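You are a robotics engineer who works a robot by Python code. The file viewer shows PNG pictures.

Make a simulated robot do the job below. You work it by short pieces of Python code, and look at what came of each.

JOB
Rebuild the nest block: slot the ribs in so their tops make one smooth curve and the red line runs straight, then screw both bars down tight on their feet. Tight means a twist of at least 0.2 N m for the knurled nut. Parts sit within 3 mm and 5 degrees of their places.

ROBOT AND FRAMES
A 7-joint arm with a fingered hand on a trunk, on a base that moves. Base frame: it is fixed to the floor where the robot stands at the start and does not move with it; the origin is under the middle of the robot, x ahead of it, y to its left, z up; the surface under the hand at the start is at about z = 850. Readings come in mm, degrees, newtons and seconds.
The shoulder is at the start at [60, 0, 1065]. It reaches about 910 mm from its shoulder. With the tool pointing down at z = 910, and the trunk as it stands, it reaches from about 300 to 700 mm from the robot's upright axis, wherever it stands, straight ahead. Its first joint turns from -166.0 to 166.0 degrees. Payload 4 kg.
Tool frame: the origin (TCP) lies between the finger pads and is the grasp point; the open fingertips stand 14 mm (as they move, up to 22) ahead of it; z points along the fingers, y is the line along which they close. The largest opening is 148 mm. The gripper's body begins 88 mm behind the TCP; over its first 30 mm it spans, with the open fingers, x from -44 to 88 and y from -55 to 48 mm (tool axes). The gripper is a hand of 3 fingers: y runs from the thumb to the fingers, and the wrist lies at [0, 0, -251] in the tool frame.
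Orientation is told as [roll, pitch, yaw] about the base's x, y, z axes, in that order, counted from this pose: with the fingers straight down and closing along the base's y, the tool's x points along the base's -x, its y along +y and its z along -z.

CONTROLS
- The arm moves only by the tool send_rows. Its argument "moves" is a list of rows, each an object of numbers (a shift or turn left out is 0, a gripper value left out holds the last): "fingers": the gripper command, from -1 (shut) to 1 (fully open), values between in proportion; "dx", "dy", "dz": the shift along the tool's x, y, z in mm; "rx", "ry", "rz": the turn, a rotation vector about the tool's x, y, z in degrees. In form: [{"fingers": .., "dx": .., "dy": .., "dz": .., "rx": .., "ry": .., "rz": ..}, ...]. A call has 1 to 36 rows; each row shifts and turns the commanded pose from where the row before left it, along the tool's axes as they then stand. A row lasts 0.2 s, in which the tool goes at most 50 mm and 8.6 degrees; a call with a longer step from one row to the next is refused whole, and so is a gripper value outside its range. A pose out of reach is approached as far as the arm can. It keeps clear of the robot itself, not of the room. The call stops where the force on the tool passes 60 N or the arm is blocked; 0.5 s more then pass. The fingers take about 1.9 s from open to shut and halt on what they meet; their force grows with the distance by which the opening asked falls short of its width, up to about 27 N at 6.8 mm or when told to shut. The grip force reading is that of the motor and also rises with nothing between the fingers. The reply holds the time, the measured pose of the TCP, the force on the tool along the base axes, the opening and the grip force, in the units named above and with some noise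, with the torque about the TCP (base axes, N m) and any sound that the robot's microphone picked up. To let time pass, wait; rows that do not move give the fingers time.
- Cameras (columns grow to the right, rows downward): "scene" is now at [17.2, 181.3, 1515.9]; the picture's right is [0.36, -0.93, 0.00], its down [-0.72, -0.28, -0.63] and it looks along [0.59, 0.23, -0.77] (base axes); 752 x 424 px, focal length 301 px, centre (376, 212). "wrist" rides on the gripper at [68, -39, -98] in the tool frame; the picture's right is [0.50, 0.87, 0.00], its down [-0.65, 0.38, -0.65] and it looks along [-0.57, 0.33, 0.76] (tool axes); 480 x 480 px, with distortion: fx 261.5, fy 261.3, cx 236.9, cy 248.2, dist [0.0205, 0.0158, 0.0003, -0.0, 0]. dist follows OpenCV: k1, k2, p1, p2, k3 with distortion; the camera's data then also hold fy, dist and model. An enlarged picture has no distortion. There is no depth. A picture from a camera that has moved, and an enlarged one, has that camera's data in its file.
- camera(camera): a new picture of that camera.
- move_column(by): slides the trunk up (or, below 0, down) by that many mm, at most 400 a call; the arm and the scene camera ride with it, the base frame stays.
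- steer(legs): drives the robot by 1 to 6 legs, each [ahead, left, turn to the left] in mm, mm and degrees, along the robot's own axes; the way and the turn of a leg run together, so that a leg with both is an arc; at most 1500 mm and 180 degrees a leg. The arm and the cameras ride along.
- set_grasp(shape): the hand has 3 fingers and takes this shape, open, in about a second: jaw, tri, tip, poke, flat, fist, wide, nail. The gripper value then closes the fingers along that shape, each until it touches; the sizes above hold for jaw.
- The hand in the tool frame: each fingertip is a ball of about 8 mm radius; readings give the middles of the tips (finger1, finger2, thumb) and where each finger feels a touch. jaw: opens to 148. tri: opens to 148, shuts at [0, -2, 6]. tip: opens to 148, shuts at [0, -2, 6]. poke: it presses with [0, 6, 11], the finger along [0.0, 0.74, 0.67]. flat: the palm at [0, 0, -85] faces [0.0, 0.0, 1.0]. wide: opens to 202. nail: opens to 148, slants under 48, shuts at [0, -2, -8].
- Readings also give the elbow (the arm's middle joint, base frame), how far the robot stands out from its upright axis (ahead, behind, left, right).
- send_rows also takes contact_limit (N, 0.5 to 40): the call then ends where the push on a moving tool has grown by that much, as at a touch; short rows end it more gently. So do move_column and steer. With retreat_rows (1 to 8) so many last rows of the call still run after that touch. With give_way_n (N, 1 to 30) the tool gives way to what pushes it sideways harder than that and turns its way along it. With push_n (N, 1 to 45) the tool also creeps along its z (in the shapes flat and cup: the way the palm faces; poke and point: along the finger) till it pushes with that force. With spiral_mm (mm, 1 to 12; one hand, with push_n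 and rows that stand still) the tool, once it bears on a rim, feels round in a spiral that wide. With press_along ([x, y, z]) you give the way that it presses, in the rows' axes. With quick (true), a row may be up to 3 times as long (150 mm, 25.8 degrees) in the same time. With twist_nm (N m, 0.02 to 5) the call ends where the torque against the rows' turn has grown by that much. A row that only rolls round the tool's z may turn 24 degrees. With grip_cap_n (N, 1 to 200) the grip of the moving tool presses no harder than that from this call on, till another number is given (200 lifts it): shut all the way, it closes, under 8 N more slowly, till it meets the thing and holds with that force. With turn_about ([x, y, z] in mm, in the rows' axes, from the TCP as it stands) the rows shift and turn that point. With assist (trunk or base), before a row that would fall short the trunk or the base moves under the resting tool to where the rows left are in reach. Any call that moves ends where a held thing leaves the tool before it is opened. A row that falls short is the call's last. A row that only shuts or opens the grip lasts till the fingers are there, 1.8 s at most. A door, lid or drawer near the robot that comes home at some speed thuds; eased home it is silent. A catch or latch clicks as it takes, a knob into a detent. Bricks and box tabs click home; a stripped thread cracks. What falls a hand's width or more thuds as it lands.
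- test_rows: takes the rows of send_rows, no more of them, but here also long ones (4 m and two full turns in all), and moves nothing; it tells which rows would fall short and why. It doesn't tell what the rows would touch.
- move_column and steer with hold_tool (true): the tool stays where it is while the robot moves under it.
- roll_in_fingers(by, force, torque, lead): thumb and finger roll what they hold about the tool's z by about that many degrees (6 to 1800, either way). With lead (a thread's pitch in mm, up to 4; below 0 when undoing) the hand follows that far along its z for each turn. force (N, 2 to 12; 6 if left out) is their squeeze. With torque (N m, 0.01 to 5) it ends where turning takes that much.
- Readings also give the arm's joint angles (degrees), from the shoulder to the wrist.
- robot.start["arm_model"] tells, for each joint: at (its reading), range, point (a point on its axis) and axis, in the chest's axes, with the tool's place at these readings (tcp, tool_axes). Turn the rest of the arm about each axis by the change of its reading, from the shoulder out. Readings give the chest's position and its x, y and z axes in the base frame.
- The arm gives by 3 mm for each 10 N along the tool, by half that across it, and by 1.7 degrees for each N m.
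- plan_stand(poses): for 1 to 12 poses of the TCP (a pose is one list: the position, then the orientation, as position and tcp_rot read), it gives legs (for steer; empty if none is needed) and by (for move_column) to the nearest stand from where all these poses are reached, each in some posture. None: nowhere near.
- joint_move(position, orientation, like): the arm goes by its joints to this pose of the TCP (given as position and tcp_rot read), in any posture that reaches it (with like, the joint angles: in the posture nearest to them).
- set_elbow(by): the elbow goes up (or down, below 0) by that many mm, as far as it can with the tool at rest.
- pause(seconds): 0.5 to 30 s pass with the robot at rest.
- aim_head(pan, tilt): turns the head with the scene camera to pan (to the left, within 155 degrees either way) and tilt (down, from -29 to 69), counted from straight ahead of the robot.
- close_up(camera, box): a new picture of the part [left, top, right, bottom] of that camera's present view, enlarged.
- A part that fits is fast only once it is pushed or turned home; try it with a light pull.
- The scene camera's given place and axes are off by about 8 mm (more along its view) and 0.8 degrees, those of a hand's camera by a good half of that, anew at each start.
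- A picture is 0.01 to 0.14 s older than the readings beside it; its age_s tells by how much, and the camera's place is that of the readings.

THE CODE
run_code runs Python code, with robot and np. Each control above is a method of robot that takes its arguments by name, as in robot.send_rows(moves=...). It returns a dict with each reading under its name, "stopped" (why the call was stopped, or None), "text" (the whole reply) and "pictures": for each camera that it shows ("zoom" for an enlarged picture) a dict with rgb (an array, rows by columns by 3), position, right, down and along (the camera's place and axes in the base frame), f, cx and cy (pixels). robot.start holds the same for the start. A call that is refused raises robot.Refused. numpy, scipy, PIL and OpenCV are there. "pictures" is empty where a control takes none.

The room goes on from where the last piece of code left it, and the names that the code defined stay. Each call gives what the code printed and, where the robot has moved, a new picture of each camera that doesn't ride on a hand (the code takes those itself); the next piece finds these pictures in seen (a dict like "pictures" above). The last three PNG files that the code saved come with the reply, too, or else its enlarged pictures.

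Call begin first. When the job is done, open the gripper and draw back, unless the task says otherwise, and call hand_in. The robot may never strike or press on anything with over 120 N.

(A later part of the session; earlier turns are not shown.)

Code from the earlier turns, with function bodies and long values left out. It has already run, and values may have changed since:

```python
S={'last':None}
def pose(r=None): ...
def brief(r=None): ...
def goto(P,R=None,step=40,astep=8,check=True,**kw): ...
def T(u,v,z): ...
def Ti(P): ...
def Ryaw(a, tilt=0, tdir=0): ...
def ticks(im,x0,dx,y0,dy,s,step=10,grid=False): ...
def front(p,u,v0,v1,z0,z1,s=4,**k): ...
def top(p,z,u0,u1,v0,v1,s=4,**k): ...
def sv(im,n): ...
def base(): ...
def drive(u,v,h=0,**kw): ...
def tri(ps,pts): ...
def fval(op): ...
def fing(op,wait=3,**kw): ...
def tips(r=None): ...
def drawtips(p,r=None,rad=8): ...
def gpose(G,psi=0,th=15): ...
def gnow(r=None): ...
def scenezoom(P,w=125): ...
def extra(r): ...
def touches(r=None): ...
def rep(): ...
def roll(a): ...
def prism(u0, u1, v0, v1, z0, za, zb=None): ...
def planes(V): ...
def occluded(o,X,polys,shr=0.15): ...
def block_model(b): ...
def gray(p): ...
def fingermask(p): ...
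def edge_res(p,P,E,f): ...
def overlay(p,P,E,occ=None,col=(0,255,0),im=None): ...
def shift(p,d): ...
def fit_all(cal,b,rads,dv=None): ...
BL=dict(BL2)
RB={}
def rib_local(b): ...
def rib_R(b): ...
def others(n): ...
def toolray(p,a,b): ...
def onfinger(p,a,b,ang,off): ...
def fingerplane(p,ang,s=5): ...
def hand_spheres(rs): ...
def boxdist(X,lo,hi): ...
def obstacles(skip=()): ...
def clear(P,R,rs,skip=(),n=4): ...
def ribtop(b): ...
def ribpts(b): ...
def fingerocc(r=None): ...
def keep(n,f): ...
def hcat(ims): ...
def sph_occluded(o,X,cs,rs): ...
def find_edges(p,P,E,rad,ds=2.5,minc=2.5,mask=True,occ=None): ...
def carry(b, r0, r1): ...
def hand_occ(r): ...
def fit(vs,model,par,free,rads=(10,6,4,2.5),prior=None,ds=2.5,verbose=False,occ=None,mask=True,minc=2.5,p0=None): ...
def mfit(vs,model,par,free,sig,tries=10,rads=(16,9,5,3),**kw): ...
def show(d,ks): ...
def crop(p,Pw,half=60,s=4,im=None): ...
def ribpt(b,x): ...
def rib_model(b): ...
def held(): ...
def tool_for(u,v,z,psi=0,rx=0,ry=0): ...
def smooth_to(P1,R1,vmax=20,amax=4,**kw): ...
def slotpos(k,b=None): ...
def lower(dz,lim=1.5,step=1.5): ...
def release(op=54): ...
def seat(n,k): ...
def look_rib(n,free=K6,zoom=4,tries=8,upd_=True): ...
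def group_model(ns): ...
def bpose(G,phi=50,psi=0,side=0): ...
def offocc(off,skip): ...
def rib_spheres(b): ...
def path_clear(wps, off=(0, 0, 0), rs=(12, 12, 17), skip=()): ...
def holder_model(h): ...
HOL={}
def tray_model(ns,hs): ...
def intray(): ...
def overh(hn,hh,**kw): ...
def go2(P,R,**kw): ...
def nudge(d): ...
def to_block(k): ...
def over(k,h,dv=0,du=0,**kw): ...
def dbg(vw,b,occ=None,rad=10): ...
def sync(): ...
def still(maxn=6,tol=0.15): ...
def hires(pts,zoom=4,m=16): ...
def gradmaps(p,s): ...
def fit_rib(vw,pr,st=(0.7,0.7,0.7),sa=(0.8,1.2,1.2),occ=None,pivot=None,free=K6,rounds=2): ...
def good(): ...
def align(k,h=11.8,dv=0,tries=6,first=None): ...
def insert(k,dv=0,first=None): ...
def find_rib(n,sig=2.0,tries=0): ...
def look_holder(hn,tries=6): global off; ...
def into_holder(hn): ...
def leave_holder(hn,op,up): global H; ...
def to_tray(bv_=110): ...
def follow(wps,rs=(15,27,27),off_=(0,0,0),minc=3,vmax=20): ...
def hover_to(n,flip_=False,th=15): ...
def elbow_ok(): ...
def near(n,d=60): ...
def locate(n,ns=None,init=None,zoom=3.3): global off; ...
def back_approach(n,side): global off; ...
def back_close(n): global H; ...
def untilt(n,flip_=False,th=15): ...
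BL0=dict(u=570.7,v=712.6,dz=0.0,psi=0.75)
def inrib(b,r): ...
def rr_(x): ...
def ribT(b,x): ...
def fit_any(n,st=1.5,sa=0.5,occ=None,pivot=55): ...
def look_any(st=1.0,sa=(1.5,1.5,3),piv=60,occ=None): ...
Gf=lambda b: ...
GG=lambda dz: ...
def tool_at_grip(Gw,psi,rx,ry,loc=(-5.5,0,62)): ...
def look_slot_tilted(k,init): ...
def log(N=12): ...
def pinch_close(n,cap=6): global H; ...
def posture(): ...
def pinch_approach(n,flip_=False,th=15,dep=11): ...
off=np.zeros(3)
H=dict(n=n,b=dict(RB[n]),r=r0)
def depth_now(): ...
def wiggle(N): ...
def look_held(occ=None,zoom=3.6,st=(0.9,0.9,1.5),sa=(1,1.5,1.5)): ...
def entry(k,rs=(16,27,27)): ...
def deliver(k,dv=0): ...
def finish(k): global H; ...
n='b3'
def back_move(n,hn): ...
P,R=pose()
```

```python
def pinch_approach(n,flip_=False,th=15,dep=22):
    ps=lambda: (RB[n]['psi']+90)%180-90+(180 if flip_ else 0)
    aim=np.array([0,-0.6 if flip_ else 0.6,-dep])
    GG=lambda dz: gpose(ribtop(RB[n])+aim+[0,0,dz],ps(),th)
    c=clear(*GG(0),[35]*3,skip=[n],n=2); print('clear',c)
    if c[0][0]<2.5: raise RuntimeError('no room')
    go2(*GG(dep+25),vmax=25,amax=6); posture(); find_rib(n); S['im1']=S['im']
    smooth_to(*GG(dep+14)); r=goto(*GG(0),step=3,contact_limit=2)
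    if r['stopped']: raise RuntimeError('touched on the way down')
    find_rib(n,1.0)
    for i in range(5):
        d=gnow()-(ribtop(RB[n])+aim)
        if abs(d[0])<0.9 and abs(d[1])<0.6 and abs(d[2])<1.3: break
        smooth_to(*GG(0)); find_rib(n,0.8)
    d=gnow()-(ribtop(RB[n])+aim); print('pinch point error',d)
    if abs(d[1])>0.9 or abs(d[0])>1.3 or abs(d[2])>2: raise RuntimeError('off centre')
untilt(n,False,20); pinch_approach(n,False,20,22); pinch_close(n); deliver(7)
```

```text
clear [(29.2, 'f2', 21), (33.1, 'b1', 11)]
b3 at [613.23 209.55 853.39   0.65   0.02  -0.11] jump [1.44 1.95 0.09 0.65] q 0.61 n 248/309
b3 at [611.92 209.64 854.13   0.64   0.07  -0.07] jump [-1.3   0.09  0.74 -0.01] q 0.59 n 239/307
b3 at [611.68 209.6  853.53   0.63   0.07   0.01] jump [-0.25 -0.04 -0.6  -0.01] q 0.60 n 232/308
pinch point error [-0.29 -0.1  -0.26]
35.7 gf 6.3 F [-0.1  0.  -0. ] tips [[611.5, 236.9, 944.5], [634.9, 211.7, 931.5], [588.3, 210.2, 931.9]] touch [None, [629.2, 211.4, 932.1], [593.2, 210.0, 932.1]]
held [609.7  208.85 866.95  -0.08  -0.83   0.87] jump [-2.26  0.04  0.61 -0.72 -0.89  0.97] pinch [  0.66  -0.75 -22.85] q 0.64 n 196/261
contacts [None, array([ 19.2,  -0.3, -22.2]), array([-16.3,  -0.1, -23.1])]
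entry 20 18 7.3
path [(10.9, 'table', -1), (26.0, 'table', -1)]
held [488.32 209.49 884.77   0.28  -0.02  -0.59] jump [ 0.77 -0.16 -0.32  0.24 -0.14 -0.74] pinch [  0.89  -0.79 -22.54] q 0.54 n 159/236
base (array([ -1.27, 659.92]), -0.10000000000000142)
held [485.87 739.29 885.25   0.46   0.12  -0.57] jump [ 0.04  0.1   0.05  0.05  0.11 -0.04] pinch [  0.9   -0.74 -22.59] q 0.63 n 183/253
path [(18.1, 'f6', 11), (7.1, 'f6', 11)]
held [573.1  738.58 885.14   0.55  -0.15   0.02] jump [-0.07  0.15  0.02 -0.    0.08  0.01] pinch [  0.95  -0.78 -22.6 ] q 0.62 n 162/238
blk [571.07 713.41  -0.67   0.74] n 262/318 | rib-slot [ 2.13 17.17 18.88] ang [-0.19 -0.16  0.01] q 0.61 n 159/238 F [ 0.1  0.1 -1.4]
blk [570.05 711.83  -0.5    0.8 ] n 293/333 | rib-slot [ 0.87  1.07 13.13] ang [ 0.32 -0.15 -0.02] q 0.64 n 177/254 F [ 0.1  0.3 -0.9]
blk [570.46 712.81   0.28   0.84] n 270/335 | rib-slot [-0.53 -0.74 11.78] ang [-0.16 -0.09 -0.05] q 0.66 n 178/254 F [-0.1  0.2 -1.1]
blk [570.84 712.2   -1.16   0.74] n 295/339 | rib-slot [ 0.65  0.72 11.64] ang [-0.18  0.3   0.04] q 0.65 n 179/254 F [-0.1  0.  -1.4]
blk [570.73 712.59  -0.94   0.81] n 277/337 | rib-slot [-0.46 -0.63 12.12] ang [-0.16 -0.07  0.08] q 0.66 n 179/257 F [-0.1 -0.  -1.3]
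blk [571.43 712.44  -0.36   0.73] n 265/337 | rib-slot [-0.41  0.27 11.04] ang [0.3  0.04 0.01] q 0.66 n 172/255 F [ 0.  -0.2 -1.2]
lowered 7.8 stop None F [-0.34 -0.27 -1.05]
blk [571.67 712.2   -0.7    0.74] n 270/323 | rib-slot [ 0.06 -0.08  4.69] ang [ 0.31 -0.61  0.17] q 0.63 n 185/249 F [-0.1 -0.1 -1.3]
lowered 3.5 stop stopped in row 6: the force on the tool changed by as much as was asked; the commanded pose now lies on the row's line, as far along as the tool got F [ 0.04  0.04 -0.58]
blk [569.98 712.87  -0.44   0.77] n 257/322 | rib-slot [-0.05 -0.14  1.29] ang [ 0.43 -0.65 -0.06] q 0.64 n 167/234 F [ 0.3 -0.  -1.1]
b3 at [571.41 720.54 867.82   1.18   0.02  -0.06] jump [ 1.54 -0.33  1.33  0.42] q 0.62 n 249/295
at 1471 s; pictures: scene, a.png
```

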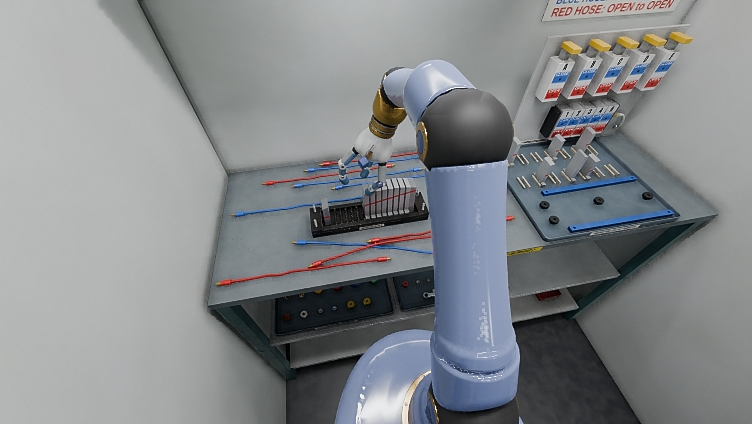

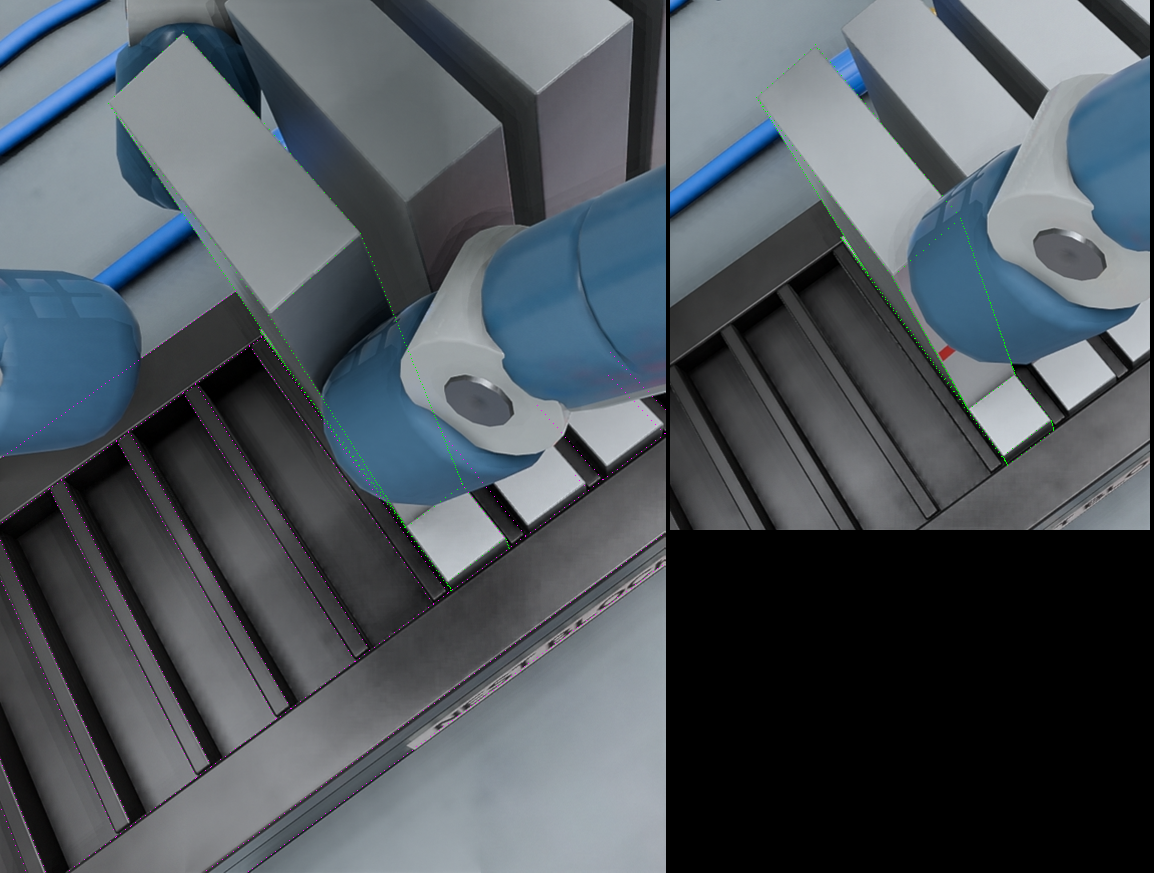

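```python
to_tray(150); n='f4'
go2(T(540,80,1040),Ryaw(-150),vmax=30,amax=8); go2(T(580,60,1030),Ryaw(-200),vmax=30,amax=8)
hover_to(n,True,20); pinch_approach(n,True,20,22); print(S['last']['joint angles']); im0=S['im']; pinch_close(n); deliver(6); sv(im0,'b')
```

```text
base (array([  1.33, 148.69]), -0.10000000000000142) [547.0, 293.0, 326.0, 325.0]
clear [(7.4, 'f5', 2), (34.3, 'b4', 21)]
f4 at [612.35  51.52 852.76 179.81   0.01   0.12] jump [ 0.54 -0.47 -0.74 -0.19] q 0.54 n 176/278
f4 at [611.81  50.7  852.82 179.69   0.04  -0.05] jump [-0.54 -0.82  0.06 -0.12] q 0.56 n 206/294
f4 at [612.95  51.62 853.32 179.66  -0.    -0.06] jump [ 1.14  0.92  0.5  -0.02] q 0.54 n 197/300
pinch point error [0.14 0.56 0.26]
[-22.8, 48.7, -42.6, 76.6, 12.3, 61.1, 136.8]
35.1 gf 6.0 F [ 0.4 -0.1 -0.2] tips [[612.5, 23.7, 942.8], [589.6, 50.0, 930.1], [637.4, 50.0, 930.0]] touch [None, [594.7, 49.7, 929.3], [631.5, 50.6, 930.3]]
held [611.8   50.71 866.37 181.06   0.74   1.1 ] jump [-0.49 -0.65  0.26  1.34  0.73  1.02] pinch [  0.68  -1.59 -22.01] q 0.55 n 167/248
contacts [None, array([ 19.3,  -0.3, -21.5]), array([-16.7,  -0.1, -21.8])]
entry 26 18 7.7
path [(10.4, 'table', -1), (26.0, 'table', -1)]
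held [486.79  51.1  884.51 179.51  -0.07  -0.3 ] jump [ 0.56  0.34 -0.26 -0.36  0.2  -0.41] pinch [  0.7   -1.5  -21.75] q 0.51 n 160/237
path [(28.5, 'table', -1)]
held [488.8  212.52 883.98  -0.12  -0.22   0.48] jump [-0.76 -0.28 -0.55 -0.01 -0.12  0.68] pinch [  0.56  -1.39 -21.19] q 0.54 n 150/223
base (array([  0.69, 701.39]), -0.3000000000000007)
held [490.32 763.01 885.39   0.01   0.24  -1.02] jump [ 1.91  0.42  0.38  0.22  0.38 -1.53] pinch [  0.69  -1.3  -21.57] q 0.55 n 174/235
path [(17.5, 'b3', 11), (10.2, 'b3', 11)]
held [568.17 761.61 884.13   0.27  -0.3    1.13] jump [-1.48 -0.25 -0.28 -0.55 -0.14  1.14] pinch [  0.66  -1.24 -21.26] q 0.63 n 168/238
blk [569.8  712.82  -0.03   0.89] n 200/282 | rib-slot [-1.27 24.78 17.24] ang [-0.64 -0.31  1.13] q 0.61 n 164/242 F [-0.3 -0.1 -1. ]
blk [571.39 712.64   0.65   0.82] n 234/321 | rib-slot [-0.44  1.01 13.49] ang [-0.15  0.05  0.04] q 0.64 n 166/237 F [ 0.1  0.2 -1.3]
blk [569.96 712.65  -1.36   0.72] n 272/329 | rib-slot [ 1.7   0.99 12.5 ] ang [ 1.42  0.42 -0.53] q 0.62 n 162/245 F [ 0.1  0.3 -1.3]
blk [570.62 713.55  -0.32   0.75] n 280/336 | rib-slot [-0.32 -1.16 12.  ] ang [-0.23  0.    0.05] q 0.64 n 162/241 F [-0.3 -0.  -1.2]
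blk [570.   712.91  -0.93   0.71] n 252/330 | rib-slot [-1.28 -0.04 11.27] ang [-1.63 -0.32  0.38] q 0.64 n 159/241 F [-0.2 -0.  -1. ]
blk [569.97 712.27  -0.53   0.67] n 281/337 | rib-slot [ 1.3   0.41 11.74] ang [ 0.09  0.01 -0.03] q 0.65 n 156/239 F [ 0.2 -0.4 -1.7]
blk [571.22 713.18  -0.97   0.69] n 285/321 | rib-slot [ 0.34 -0.27 12.47] ang [ 0.23  0.1  -0.09] q 0.65 n 155/237 F [ 0.1  0.2 -0.9]
lowered 8.6 stop None F [-0.12 -0.17 -1.48]
blk [571.56 712.79   0.01   0.72] n 275/320 | rib-slot [0.46 0.04 4.23] ang [ 0.28 -0.13 -0.15] q 0.63 n 167/238 F [-0.1 -0.2 -1.2]
lowered 4.1 stop stopped in row 6: the force on the tool changed by as much as was asked; the commanded pose now lies on the row's line, as far along as the tool got F [-0.17  0.1  -0.94]
blk [571.95 712.33  -0.74   0.73] n 278/315 | rib-slot [ 0.1  -0.11  0.83] ang [ 0.59 -0.18  0.15] q 0.64 n 163/233 F [-0.2 -0.1 -1.1]
f4 at [570.33 735.72 866.23   1.37  -0.09  -0.05] jump [-1.31 -0.61  0.03  0.64] q 0.62 n 221/260
at 1568 s; pictures: scene, a.png, b.png
```

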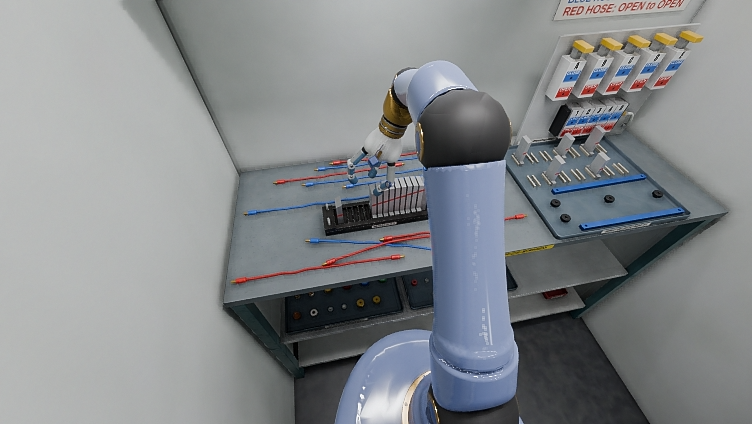

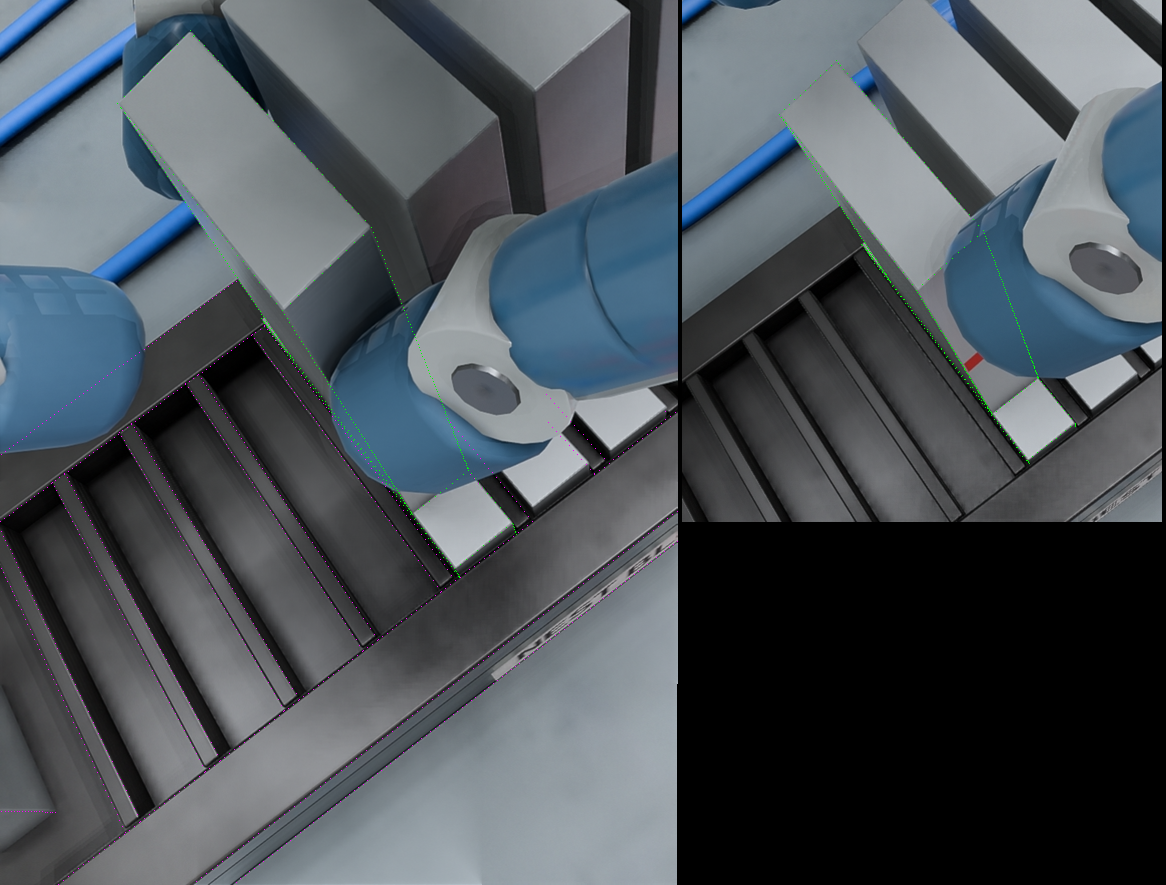

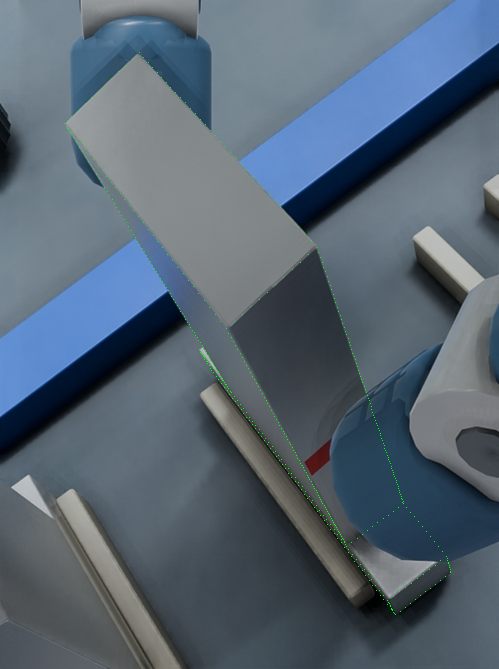

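```python
def endclear(n,k,th,dep):
    s_=slotpos(k,{**BL,**BL0}); b=RB[n]; G=s_+[0,0,(b['hl']+b['hr'])/2-dep]; P,R=gpose(G,0.75,th); V=Ti(block_model({**BL,**BL0})[0][0])
    N_,D_=planes(V); out=[]
    for r3 in (14,20,28,35):
        sp=hand_spheres([r3,27,27]); sp=sp[sp[:,4]<10]; X=Ti(P+sp[:,:3]@R.T)
        pts=np.array([V[4]+(V[7]-V[4])*a+(V[5]-V[4])*c for a in np.linspace(0,1,9) for c in np.linspace(0,1,9)]+[V[i]-[0,0,dz]+(V[j]-V[i])*c for i,j in ((4,5),(7,6)) for dz in range(0,30,3) for c in np.linspace(0,1,9)])
        out.append((np.linalg.norm(X[:,None]-pts[None],axis=2).min(1)-sp[:,3]).min())
    return round(min(out),1)
for n_,k_ in [('b6',5),('b1',4),('f2',3),('b4',2),('f5',1)]:
    print(n_,k_,{th:[endclear(n_,k_,th,d) for d in (12,15,18,22)] for th in (20,26,32,38)})
to_tray(90); n='b6'; GOFF=np.array([-4.0,-0.3,-17.5]); back_approach(n,2); back_close(n); back_move(n,'f4'); sv(S['im2'],'a'); print(S['last']['joint angles'])
```

```text
b6 5 {20: [np.float64(25.0), np.float64(22.6), np.float64(20.4), np.float64(17.6)], 26: [np.float64(30.3), np.float64(27.9), np.float64(25.5), np.float64(22.6)], 32: [np.float64(35.7), np.float64(33.3), np.float64(30.9), np.float64(27.8)], 38: [np.float64(41.2), np.float64(38.7), np.float64(36.3), np.float64(33.2)]}
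b1 4 {20: [np.float64(13.8), np.float64(10.8), np.float64(7.9), np.float64(4.1)], 26: [np.float64(18.5), np.float64(15.8), np.float64(13.3), np.float64(9.6)], 32: [np.float64(23.2), np.float64(20.6), np.float64(18.0), np.float64(14.8)], 38: [np.float64(27.4), np.float64(25.2), np.float64(22.7), np.float64(19.5)]}
f2 3 {20: [np.float64(3.3), np.float64(0.4), np.float64(-2.4), np.float64(-5.9)], 26: [np.float64(7.0), np.float64(4.3), np.float64(1.5), np.float64(-2.1)], 32: [np.float64(10.3), np.float64(7.8), np.float64(5.3), np.float64(1.8)], 38: [np.float64(13.5), np.float64(11.1), np.float64(8.8), np.float64(5.7)]}
b4 2 {20: [np.float64(-1.8), np.float64(-4.6), np.float64(-7.3), np.float64(-8.8)], 26: [np.float64(0.6), np.float64(-2.2), np.float64(-5.0), np.float64(-8.7)], 32: [np.float64(2.8), np.float64(0.0), np.float64(-2.8), np.float64(-6.5)], 38: [np.float64(4.9), np.float64(2.0), np.float64(-0.9), np.float64(-4.6)]}
f5 1 {20: [np.float64(-0.3), np.float64(-1.6), np.float64(-2.0), np.float64(-1.9)], 26: [np.float64(1.0), np.float64(-1.2), np.float64(-2.7), np.float64(-3.1)], 32: [np.float64(2.7), np.float64(0.0), np.float64(-2.4), np.float64(-4.5)], 38: [np.float64(4.6), np.float64(1.8), np.float64(-1.0), np.float64(-4.5)]}
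base (array([-0.34, 81.7 ]), 0.0) [547.0, 294.0, 325.0, 318.0]
clear [(4.5, 'valves', 2), (43.9, 'f5', 20), (46.3, 'clamps', 0)]
off [ 3.65 -0.24  0.93] n 284/466 | rib vs group [ 0.49 -0.44 -0.7   0.3 ] q 0.56 n 180/214 elbow [ 256.    1. 1333.]
off [ 3.02 -0.28  1.85] n 275/427 | rib vs group [ 0.43 -0.38 -0.71  0.28] q 0.58 n 201/250 elbow [ 262.   -0. 1333.]
off [ 2.86 -0.28  0.57] n 251/456 | rib vs group [ 0.49 -0.48 -0.71  0.21] q 0.59 n 216/267 elbow [ 274.   -2. 1321.]
off [ 2.13 -0.88  0.35] n 261/489 | rib vs group [ 0.26 -0.54 -0.5  -0.07] q 0.56 n 224/289 elbow [ 284.    6. 1310.]
off [ 3.88 -0.73  2.14] n 233/443 | rib vs group [ 0.27 -0.44 -0.36  0.23] q 0.58 n 217/283 elbow [ 286.    2. 1308.]
grip point error [ 0.23 -0.36  0.02]
15.4 gf 9.9 F [0.  0.1 0.1] tips [[719.3, -61.6, 937.0], [711.4, -61.6, 926.6], [716.7, -38.3, 930.9]] touch [[717.0, -58.1, 935.8], [712.5, -58.6, 929.3], [716.1, -43.8, 930.6]]
held [718.73 -52.58 866.93  -1.63  -1.49   0.51] jump [-1.26 -0.89 -0.03 -1.9  -1.47  0.51] pinch [-11.09   0.98 -26.88] q 0.55 n 207/226
path 4 [(8.2, 'valves', -1), (21.9, 'table', -1), (30.9, 'valves', -1), (10.9, 'table', -1)]
open clear [(14.4, 'f5', 12), (45.6, 'table', 12), (49.2, 'f2', 20), (65.6, 'b4', 2)]
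held [614.56  50.36 870.26  -0.13   0.05   0.37] jump [-0.25 -0.39  0.03 -0.1  -0.34  0.21] pinch [-11.09   0.95 -26.94] q 0.59 n 221/234
off [2.7  0.18 0.68] n 485/759 | rib-holder [ 0.02 -1.81 16.27] ang [-0.12  0.06  0.37] jump [ 0.01  0.   -0.02  0.02  0.01 -0.  ] q 0.59 n 228/247 F [ 0.4 -0.2 -1.1]
off [1.99 0.42 1.05] n 509/780 | rib-holder [-0.26  0.6  10.97] ang [-0.22 -0.   -0.08] jump [-0.02  0.02 -0.01 -0.01  0.01  0.02] q 0.59 n 215/235 F [ 0.4  0.  -1. ]
lowered 7.6 stop None F [ 0.49  0.42 -1.11]
off [2.88 0.39 1.06] n 501/770 | rib-holder [-0.71  0.28  3.67] ang [-0.26 -0.15 -0.17] jump [ 0.   -0.06 -0.01 -0.05 -0.04  0.  ] q 0.59 n 220/241 F [ 0.3 -0.  -1.2]
lowered 6.0 stop stopped in row 5: the force on the tool changed by as much as was asked; the commanded pose now lies on the row's line, as far along as the tool got F [ 0.46 -0.41  1.28]
off [1.38 0.67 0.58] n 479/758 | rib-holder [-1.3   0.04 -0.16] ang [-0.23 -0.12  0.1 ] jump [-0.18 -0.04  0.3   0.1  -0.06  0.19] q 0.60 n 228/256 F [0.4 0.1 0.8]
[9.7, 8.6, -0.2, 129.7, 123.4, 15.1, -40.6]
at 1634 s; pictures: scene, a.png
```

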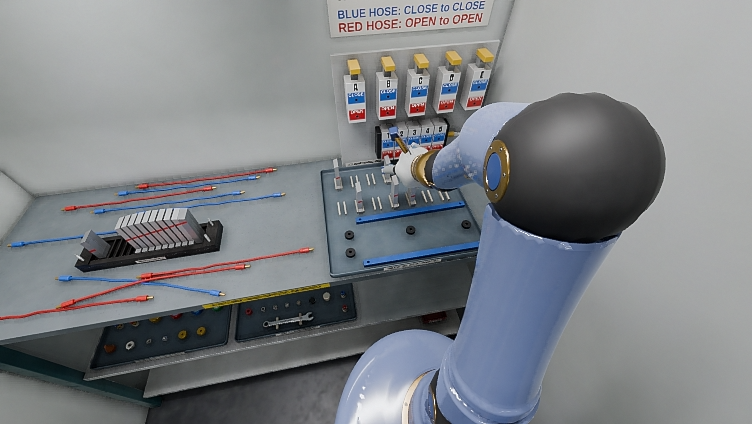

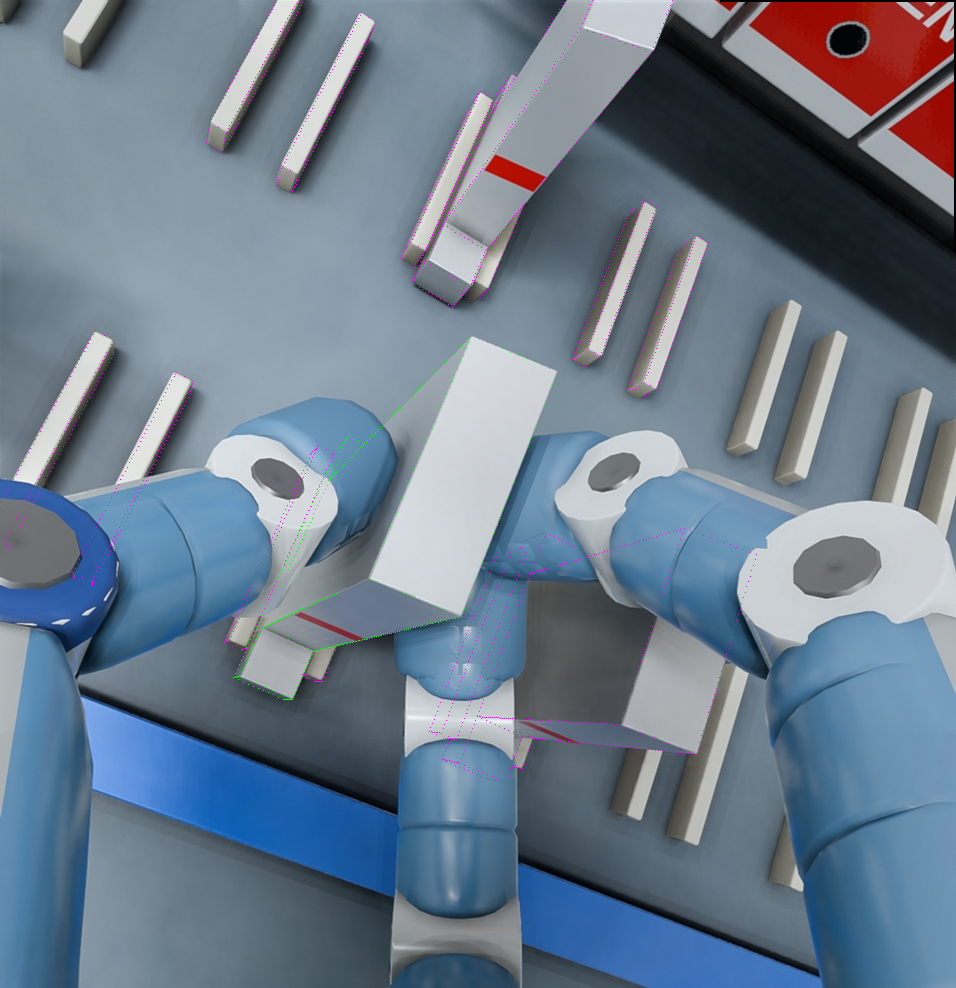

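```python
print(H,n,base())
print(brief() if callable(brief) else '')
```

```text
{} b6 (array([-0.34, 81.7 ]), 0.0)
t 1634.0 pos [549.5, 193.9, 1021.7] rot [-5.0, 51.2, -165.2] F [-0.01, -0.08, -0.11] open 27.9 gf 0.1 stop None
None
at 1634 s; pictures: none, as the robot has not moved
```

```python
untilt(n,False,20); print(S['last']['joint angles']); posture()
pinch_approach(n,False,20,22); sv(S['im'],'a')
```

```text
[17.4, 38.9, 11.5, 69.2, 13.2, 75.7, -41.9]
clear [(29.3, 'f5', 11), (34.9, 'b4', 11)]
b6 at [610.44  52.55 852.04  -0.09  -0.01  -0.02] jump [-0.12  0.56 -1.26 -0.09] q 0.63 n 226/296
b6 at [610.74  53.29 851.93   0.03  -0.03   0.03] jump [ 0.31  0.74 -0.11  0.13] q 0.58 n 234/295
b6 at [610.94  52.74 853.31  -0.09   0.05   0.09] jump [ 0.2  -0.55  1.38 -0.13] q 0.56 n 224/296
pinch point error [-0.37 -0.31  0.08]
at 1655 s; pictures: scene, a.png
```

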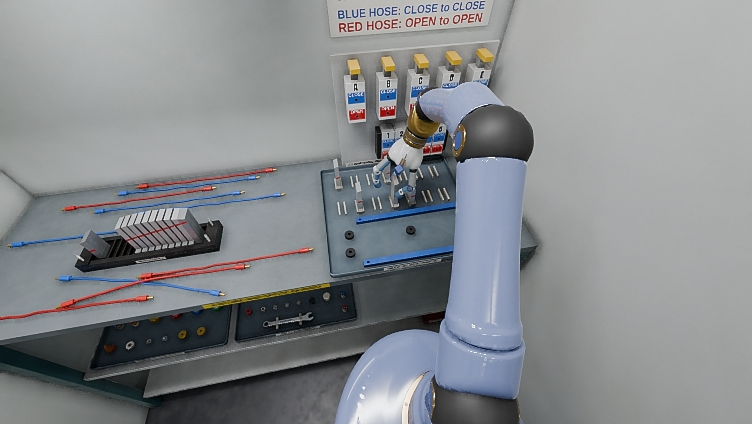

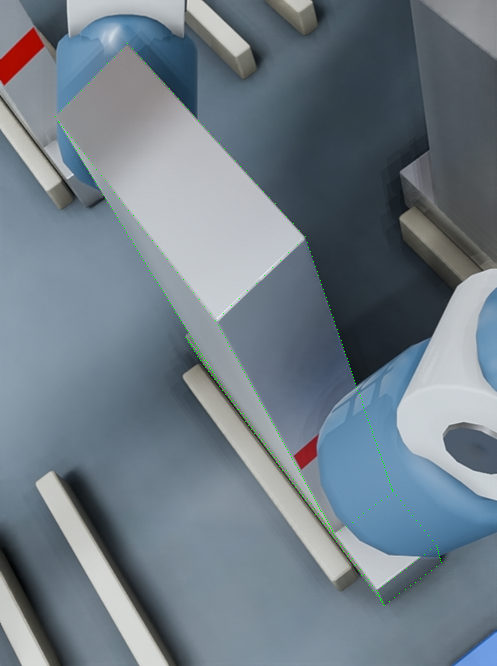

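```python
pinch_close(n); deliver(5)
```

```text
35.5 gf 5.5 F [-0.1 -0.1 -0.1] tips [[611.4, 80.6, 939.0], [635.3, 54.6, 924.2], [588.6, 54.8, 924.4]] touch [None, [630.5, 54.1, 924.2], [593.4, 54.8, 924.6]]
held [610.45  53.8  864.99   0.17  -1.01   0.15] jump [-0.84  0.07  0.42  0.22 -1.01  0.12] pinch [  0.32  -1.05 -22.34] q 0.56 n 183/235
contacts [None, array([ 18.1,   0.1, -22.7]), array([-17.2,  -0.3, -21.8])]
entry 20 18 5.6
path [(9.0, 'table', -1), (26.0, 'table', -1)]
held [489.08  55.01 885.65  -0.03   0.24   0.03] jump [ 0.16 -0.23 -0.14  0.02 -0.18 -0.12] pinch [  0.31  -1.05 -22.21] q 0.54 n 172/229
path [(29.0, 'table', -1)]
base (array([  0.36, 703.65]), 0.0)
held [488.12 774.95 885.07  -0.05  -0.16  -0.06] jump [ 0.12  0.15  0.01  0.09  0.15 -0.09] pinch [  0.3   -1.02 -22.22] q 0.59 n 162/231
path [(17.1, 'f4', 11), (5.6, 'f4', 11)]
held [569.63 771.09 884.81   0.87  -0.12   0.19] jump [-0.17  0.04  0.13 -0.11 -0.    0.01] pinch [  0.46  -1.07 -22.35] q 0.63 n 167/227
blk [568.87 712.44   0.79   0.74] n 242/287 | rib-slot [ 1.28 18.63 17.07] ang [ 0.12 -0.14  0.18] q 0.62 n 169/227 F [-0.1 -0.3 -0.9]
blk [570.97 713.35  -0.13   0.91] n 236/314 | rib-slot [-0.05  0.61 14.36] ang [ 0.06  0.21 -0.21] q 0.64 n 149/225 F [-0.3  0.2 -1.4]
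blk [571.52 712.15  -0.09   0.68] n 254/300 | rib-slot [ 0.67  0.86 11.36] ang [ 0.14  0.2  -0.14] q 0.64 n 157/227 F [ 0.3  0.4 -1.6]
blk [571.25 712.11  -1.36   0.82] n 252/310 | rib-slot [-0.71 -0.22 12.12] ang [-0.45 -0.29 -0.07] q 0.65 n 147/228 F [-0.  -0.3 -1. ]
blk [570.95 712.43   0.3    0.72] n 271/310 | rib-slot [ 0.28 -0.3  11.43] ang [ 0.15 -0.07  0.51] q 0.65 n 146/224 F [-0.2 -0.2 -1.3]
lowered 7.9 stop None F [-0.09 -0.07 -1.2 ]
blk [570.59 712.34  -0.58   0.85] n 254/307 | rib-slot [-0.31 -0.49  4.51] ang [0.08 0.12 0.28] q 0.65 n 156/221 F [-0.1  0.1 -1.2]
lowered 3.5 stop stopped in row 6: the force on the tool changed by as much as was asked; the commanded pose now lies on the row's line, as far along as the tool got F [-0.36 -0.3  -0.87]
blk [570.42 712.15  -0.15   0.87] n 241/300 | rib-slot [-0.08 -0.27  0.6 ] ang [ 0.37  0.28 -0.22] q 0.62 n 161/222 F [-0.5 -0.  -0.9]
b6 at [570.25 753.33 866.79   1.28  -0.03  -0.07] jump [0.44 1.19 0.01 0.42] q 0.66 n 195/223
at 1705 s; pictures: scene, a.png
```

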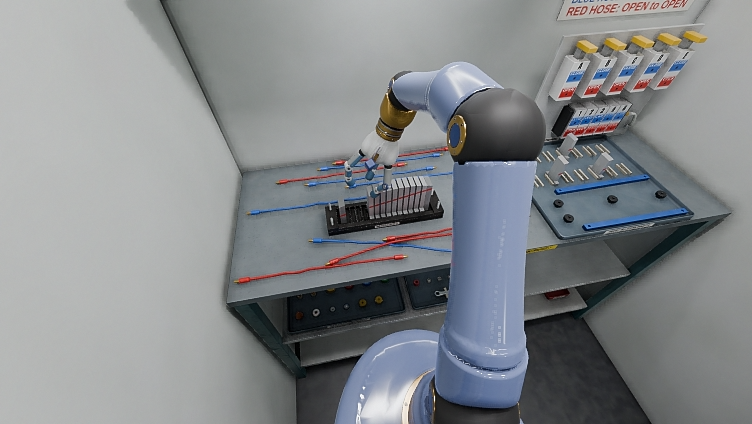

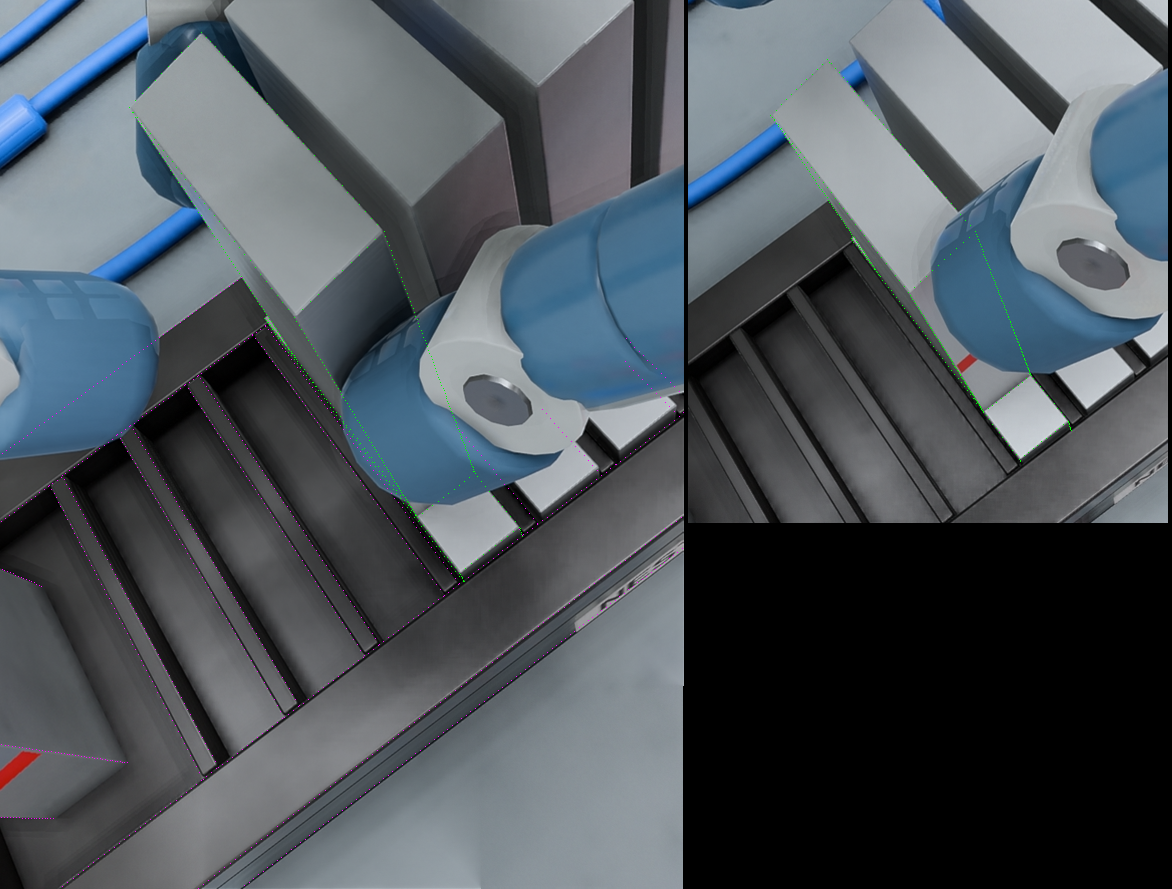

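```python
to_tray(130); n='b1'; GOFF=np.array([-3.5,-0.3,-17.5]); back_approach(n,0); sv(S['im'],'a')
```

```text
base (array([  5.02, 130.96]), -0.10000000000000142) [544.0, 294.0, 325.0, 316.0]
clear [(8.9, 'f2', 10), (43.4, 'table', 12), (50.9, 'clamps', 0)]
off [3.69 2.14 1.45] n 371/501 | rib vs group [ 0.43 -0.46 -0.98  0.15] q 0.57 n 184/212 elbow [ 256.  204. 1342.]
off [2.49 0.24 0.52] n 320/439 | rib vs group [ 0.39 -0.37 -0.96  0.22] q 0.58 n 199/238 elbow [ 258.  209. 1332.]
off [2.57 0.91 1.41] n 258/420 | rib vs group [ 0.15 -0.19 -0.54  0.08] q 0.57 n 228/264 elbow [ 270.  214. 1321.]
off [4.14 0.95 0.98] n 216/385 | rib vs group [ 0.04 -0.26 -0.13 -0.28] q 0.57 n 225/253 elbow [ 281.  227. 1312.]
off [ 2.85 -0.08  1.58] n 231/372 | rib vs group [-0.   -0.22 -0.28  0.02] q 0.56 n 195/248 elbow [ 281.  225. 1309.]
grip point error [-0.32  0.2   0.47]
at 1738 s; pictures: scene, a.png
```

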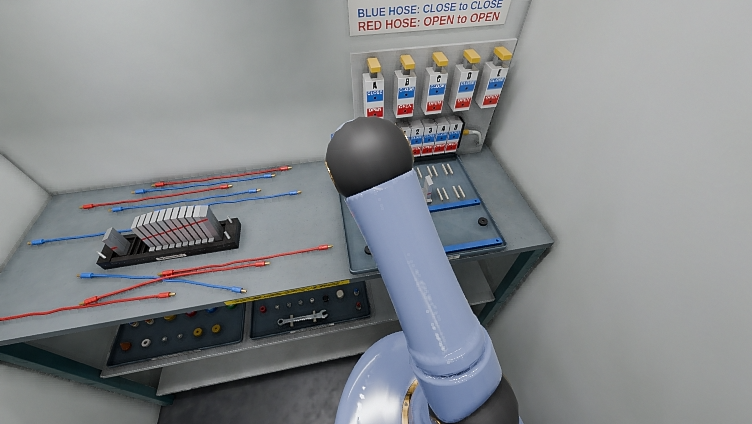

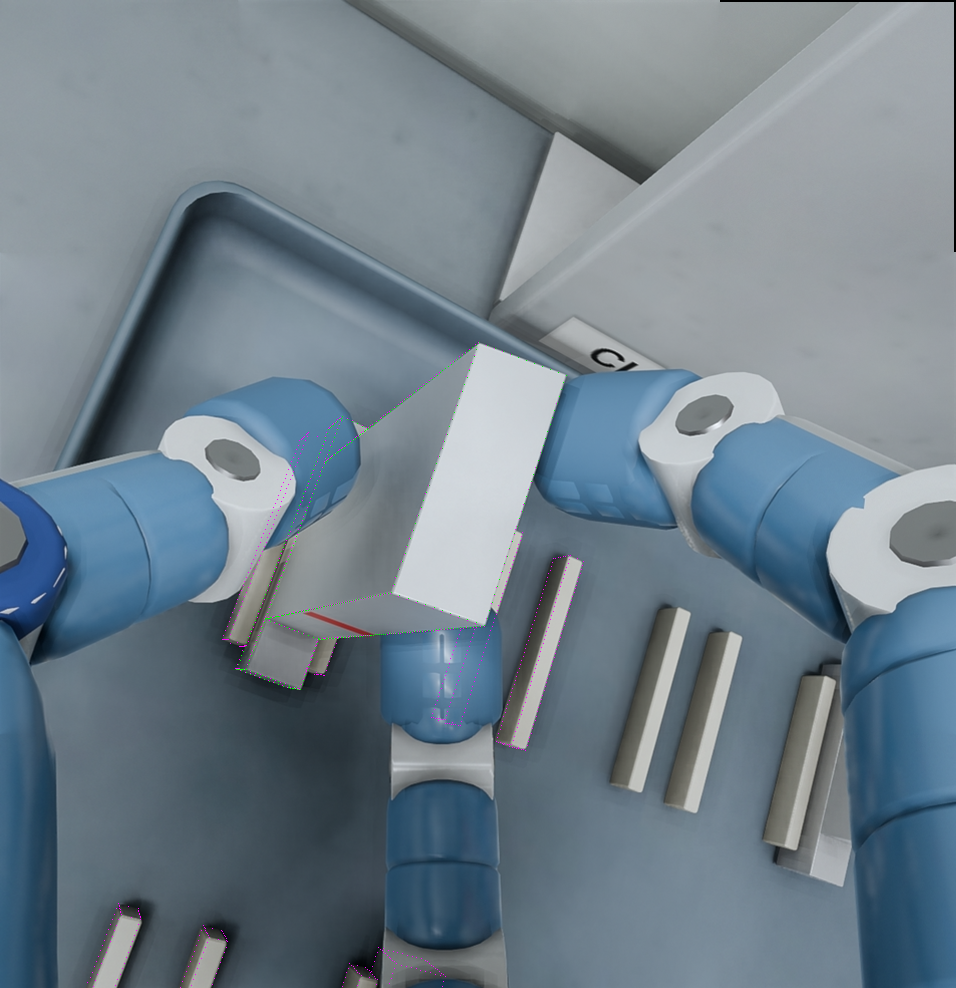

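```python
back_close(n); back_move(n,'f1'); sv(S['im2'],'a'); print(S['last']['joint angles'])
```

```text
20.5 gf 9.8 F [-0.1  0.1  0.1] tips [[720.2, 199.5, 934.7], [709.9, 200.3, 922.1], [716.1, 223.8, 927.2]] touch [[719.8, 206.3, 934.4], [709.4, 206.1, 922.3], [716.1, 218.5, 926.9]]
held [719.15 207.3  867.32  -1.46  -1.71   0.38] jump [-0.1   0.35 -0.19 -1.46 -1.69  0.14] pinch [-11.77   0.25 -26.24] q 0.55 n 208/233
path 5 [(7.5, 'f2', 10), (7.1, 'f2', 10), (10.8, 'f2', 10), (10.9, 'f2', 10), (11.4, 'table', -1)]
open clear [(14.5, 'f2', 12), (42.4, 'table', 12), (138.3, 'b4', 1), (140.2, 'clamps', 0)]
held [613.21 204.33 869.17   0.13   0.13   0.4 ] jump [-0.06 -0.1  -0.11 -0.03 -0.08  0.09] pinch [-11.81   0.25 -26.15] q 0.58 n 193/212
off [ 2.81 -0.99  0.3 ] n 230/373 | rib-holder [-1.18 -2.3  15.56] ang [0.14 0.12 0.41] jump [ 0.   -0.01 -0.02  0.   -0.    0.  ] q 0.57 n 192/211 F [-0.1  0.5 -1.1]
off [ 2.53  1.09 -0.73] n 254/392 | rib-holder [ 0.36  0.62 11.79] ang [0.07 0.11 0.01] jump [-0.01  0.03  0.   -0.04  0.02  0.01] q 0.57 n 198/220 F [-0.2 -0.2 -1.6]
lowered 9.0 stop None F [ 0.04 -0.39 -0.87]
off [3.28 0.68 0.53] n 277/426 | rib-holder [0.21 0.46 3.03] ang [ 0.06 -0.29 -0.  ] jump [ 0.06 -0.47 -0.   -0.   -0.38 -0.03] q 0.58 n 195/213 F [ 0.1 -0.  -1.4]
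lowered 4.1 stop stopped in row 5: the force on the tool changed by as much as was asked; the commanded pose now lies on the row's line, as far along as the tool got F [-0.02  0.13 -0.37]
off [ 2.92  1.41 -0.51] n 270/411 | rib-holder [0.01 0.13 0.37] ang [ 0.26 -0.42  0.05] jump [-0.1  -0.22  0.17  0.11 -0.2   0.15] q 0.57 n 207/223 F [ 0.2 -0.4 -0.2]
[-46.7, 11.5, -38.9, 129.0, -4.1, -7.9, 105.4]
at 1768 s; pictures: scene, a.png
```

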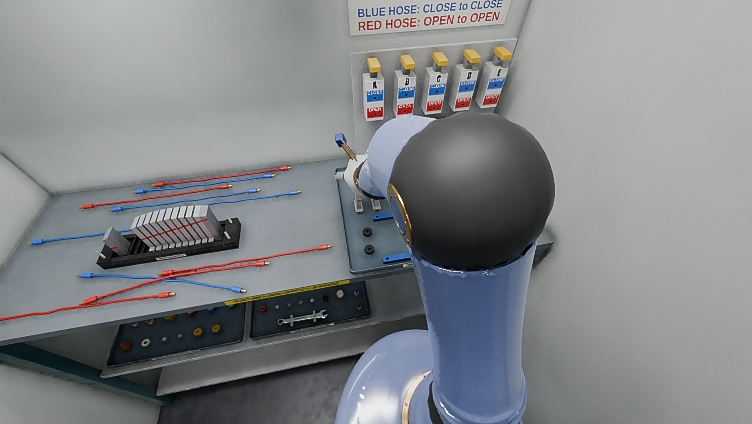

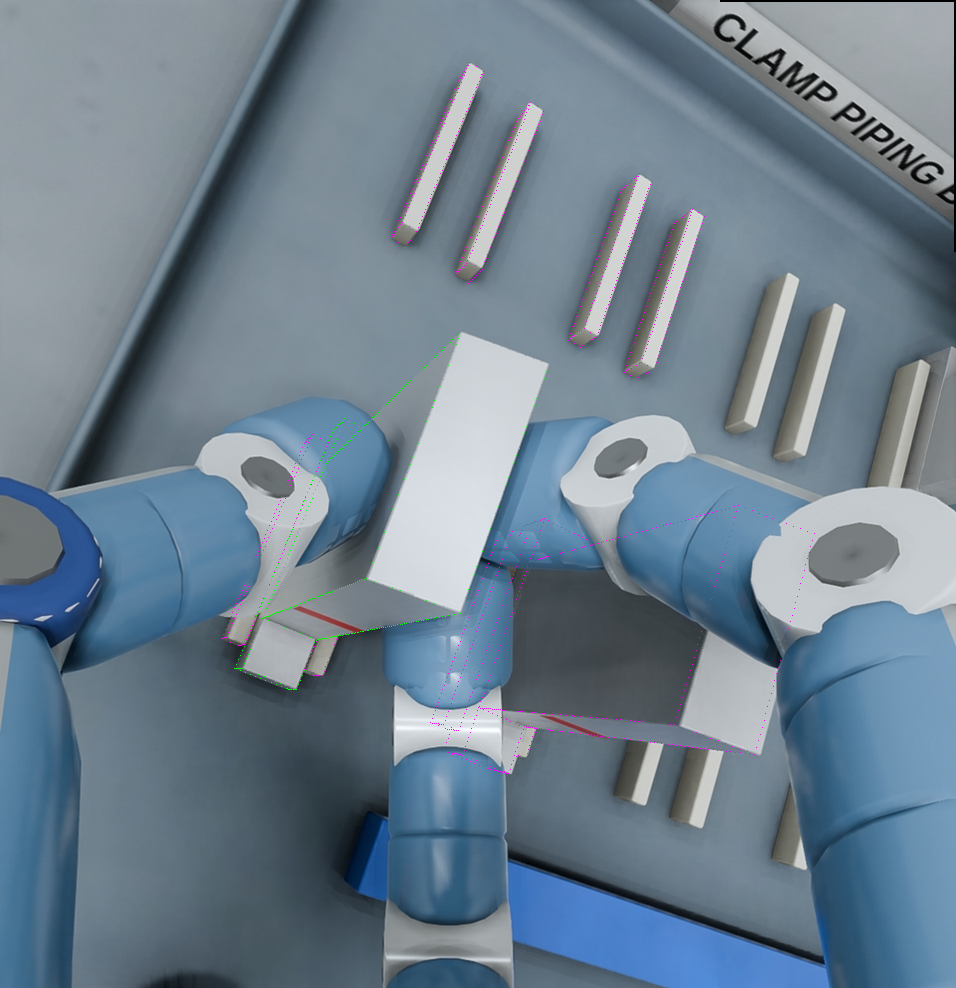

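```python
print([ (th,dep,endclear(n,4,th,dep)) for th in (22,24,26) for dep in (20,22)])
untilt(n,False,24); print(S['last']['joint angles']); posture()
pinch_approach(n,False,24,21); sv(S['im'],'a')
```

```text
[(22, 20, np.float64(7.8)), (22, 22, np.float64(5.9)), (24, 20, np.float64(9.6)), (24, 22, np.float64(7.7)), (26, 20, np.float64(11.4)), (26, 22, np.float64(9.6))]
[11.1, 37.9, 15.8, 72.3, 15.2, 70.9, -33.5]
clear [(26.6, 'f2', 11), (54.7, 'table', 12)]
b1 at [612.76 211.15 853.39   1.35   0.4   -0.1 ] jump [1.17 3.55 0.09 1.35] q 0.56 n 161/276
b1 at [612.06 209.03 853.96   0.09   0.08  -0.08] jump [-0.7  -2.11  0.56 -1.26] q 0.53 n 128/167
b1 at [611.89 210.43 852.87   0.12   0.27  -0.16] jump [-0.17  1.39 -1.09  0.04] q 0.58 n 217/256
b1 at [612.72 209.86 853.39  -0.08   0.02  -0.09] jump [ 0.83 -0.57  0.53 -0.2 ] q 0.65 n 227/240
b1 at [612.54 210.24 853.74   0.18   0.08  -0.08] jump [-0.18  0.38  0.34  0.26] q 0.61 n 218/252
pinch point error [-0.82 -0.12  0.06]
at 1794 s; pictures: scene, a.png
```

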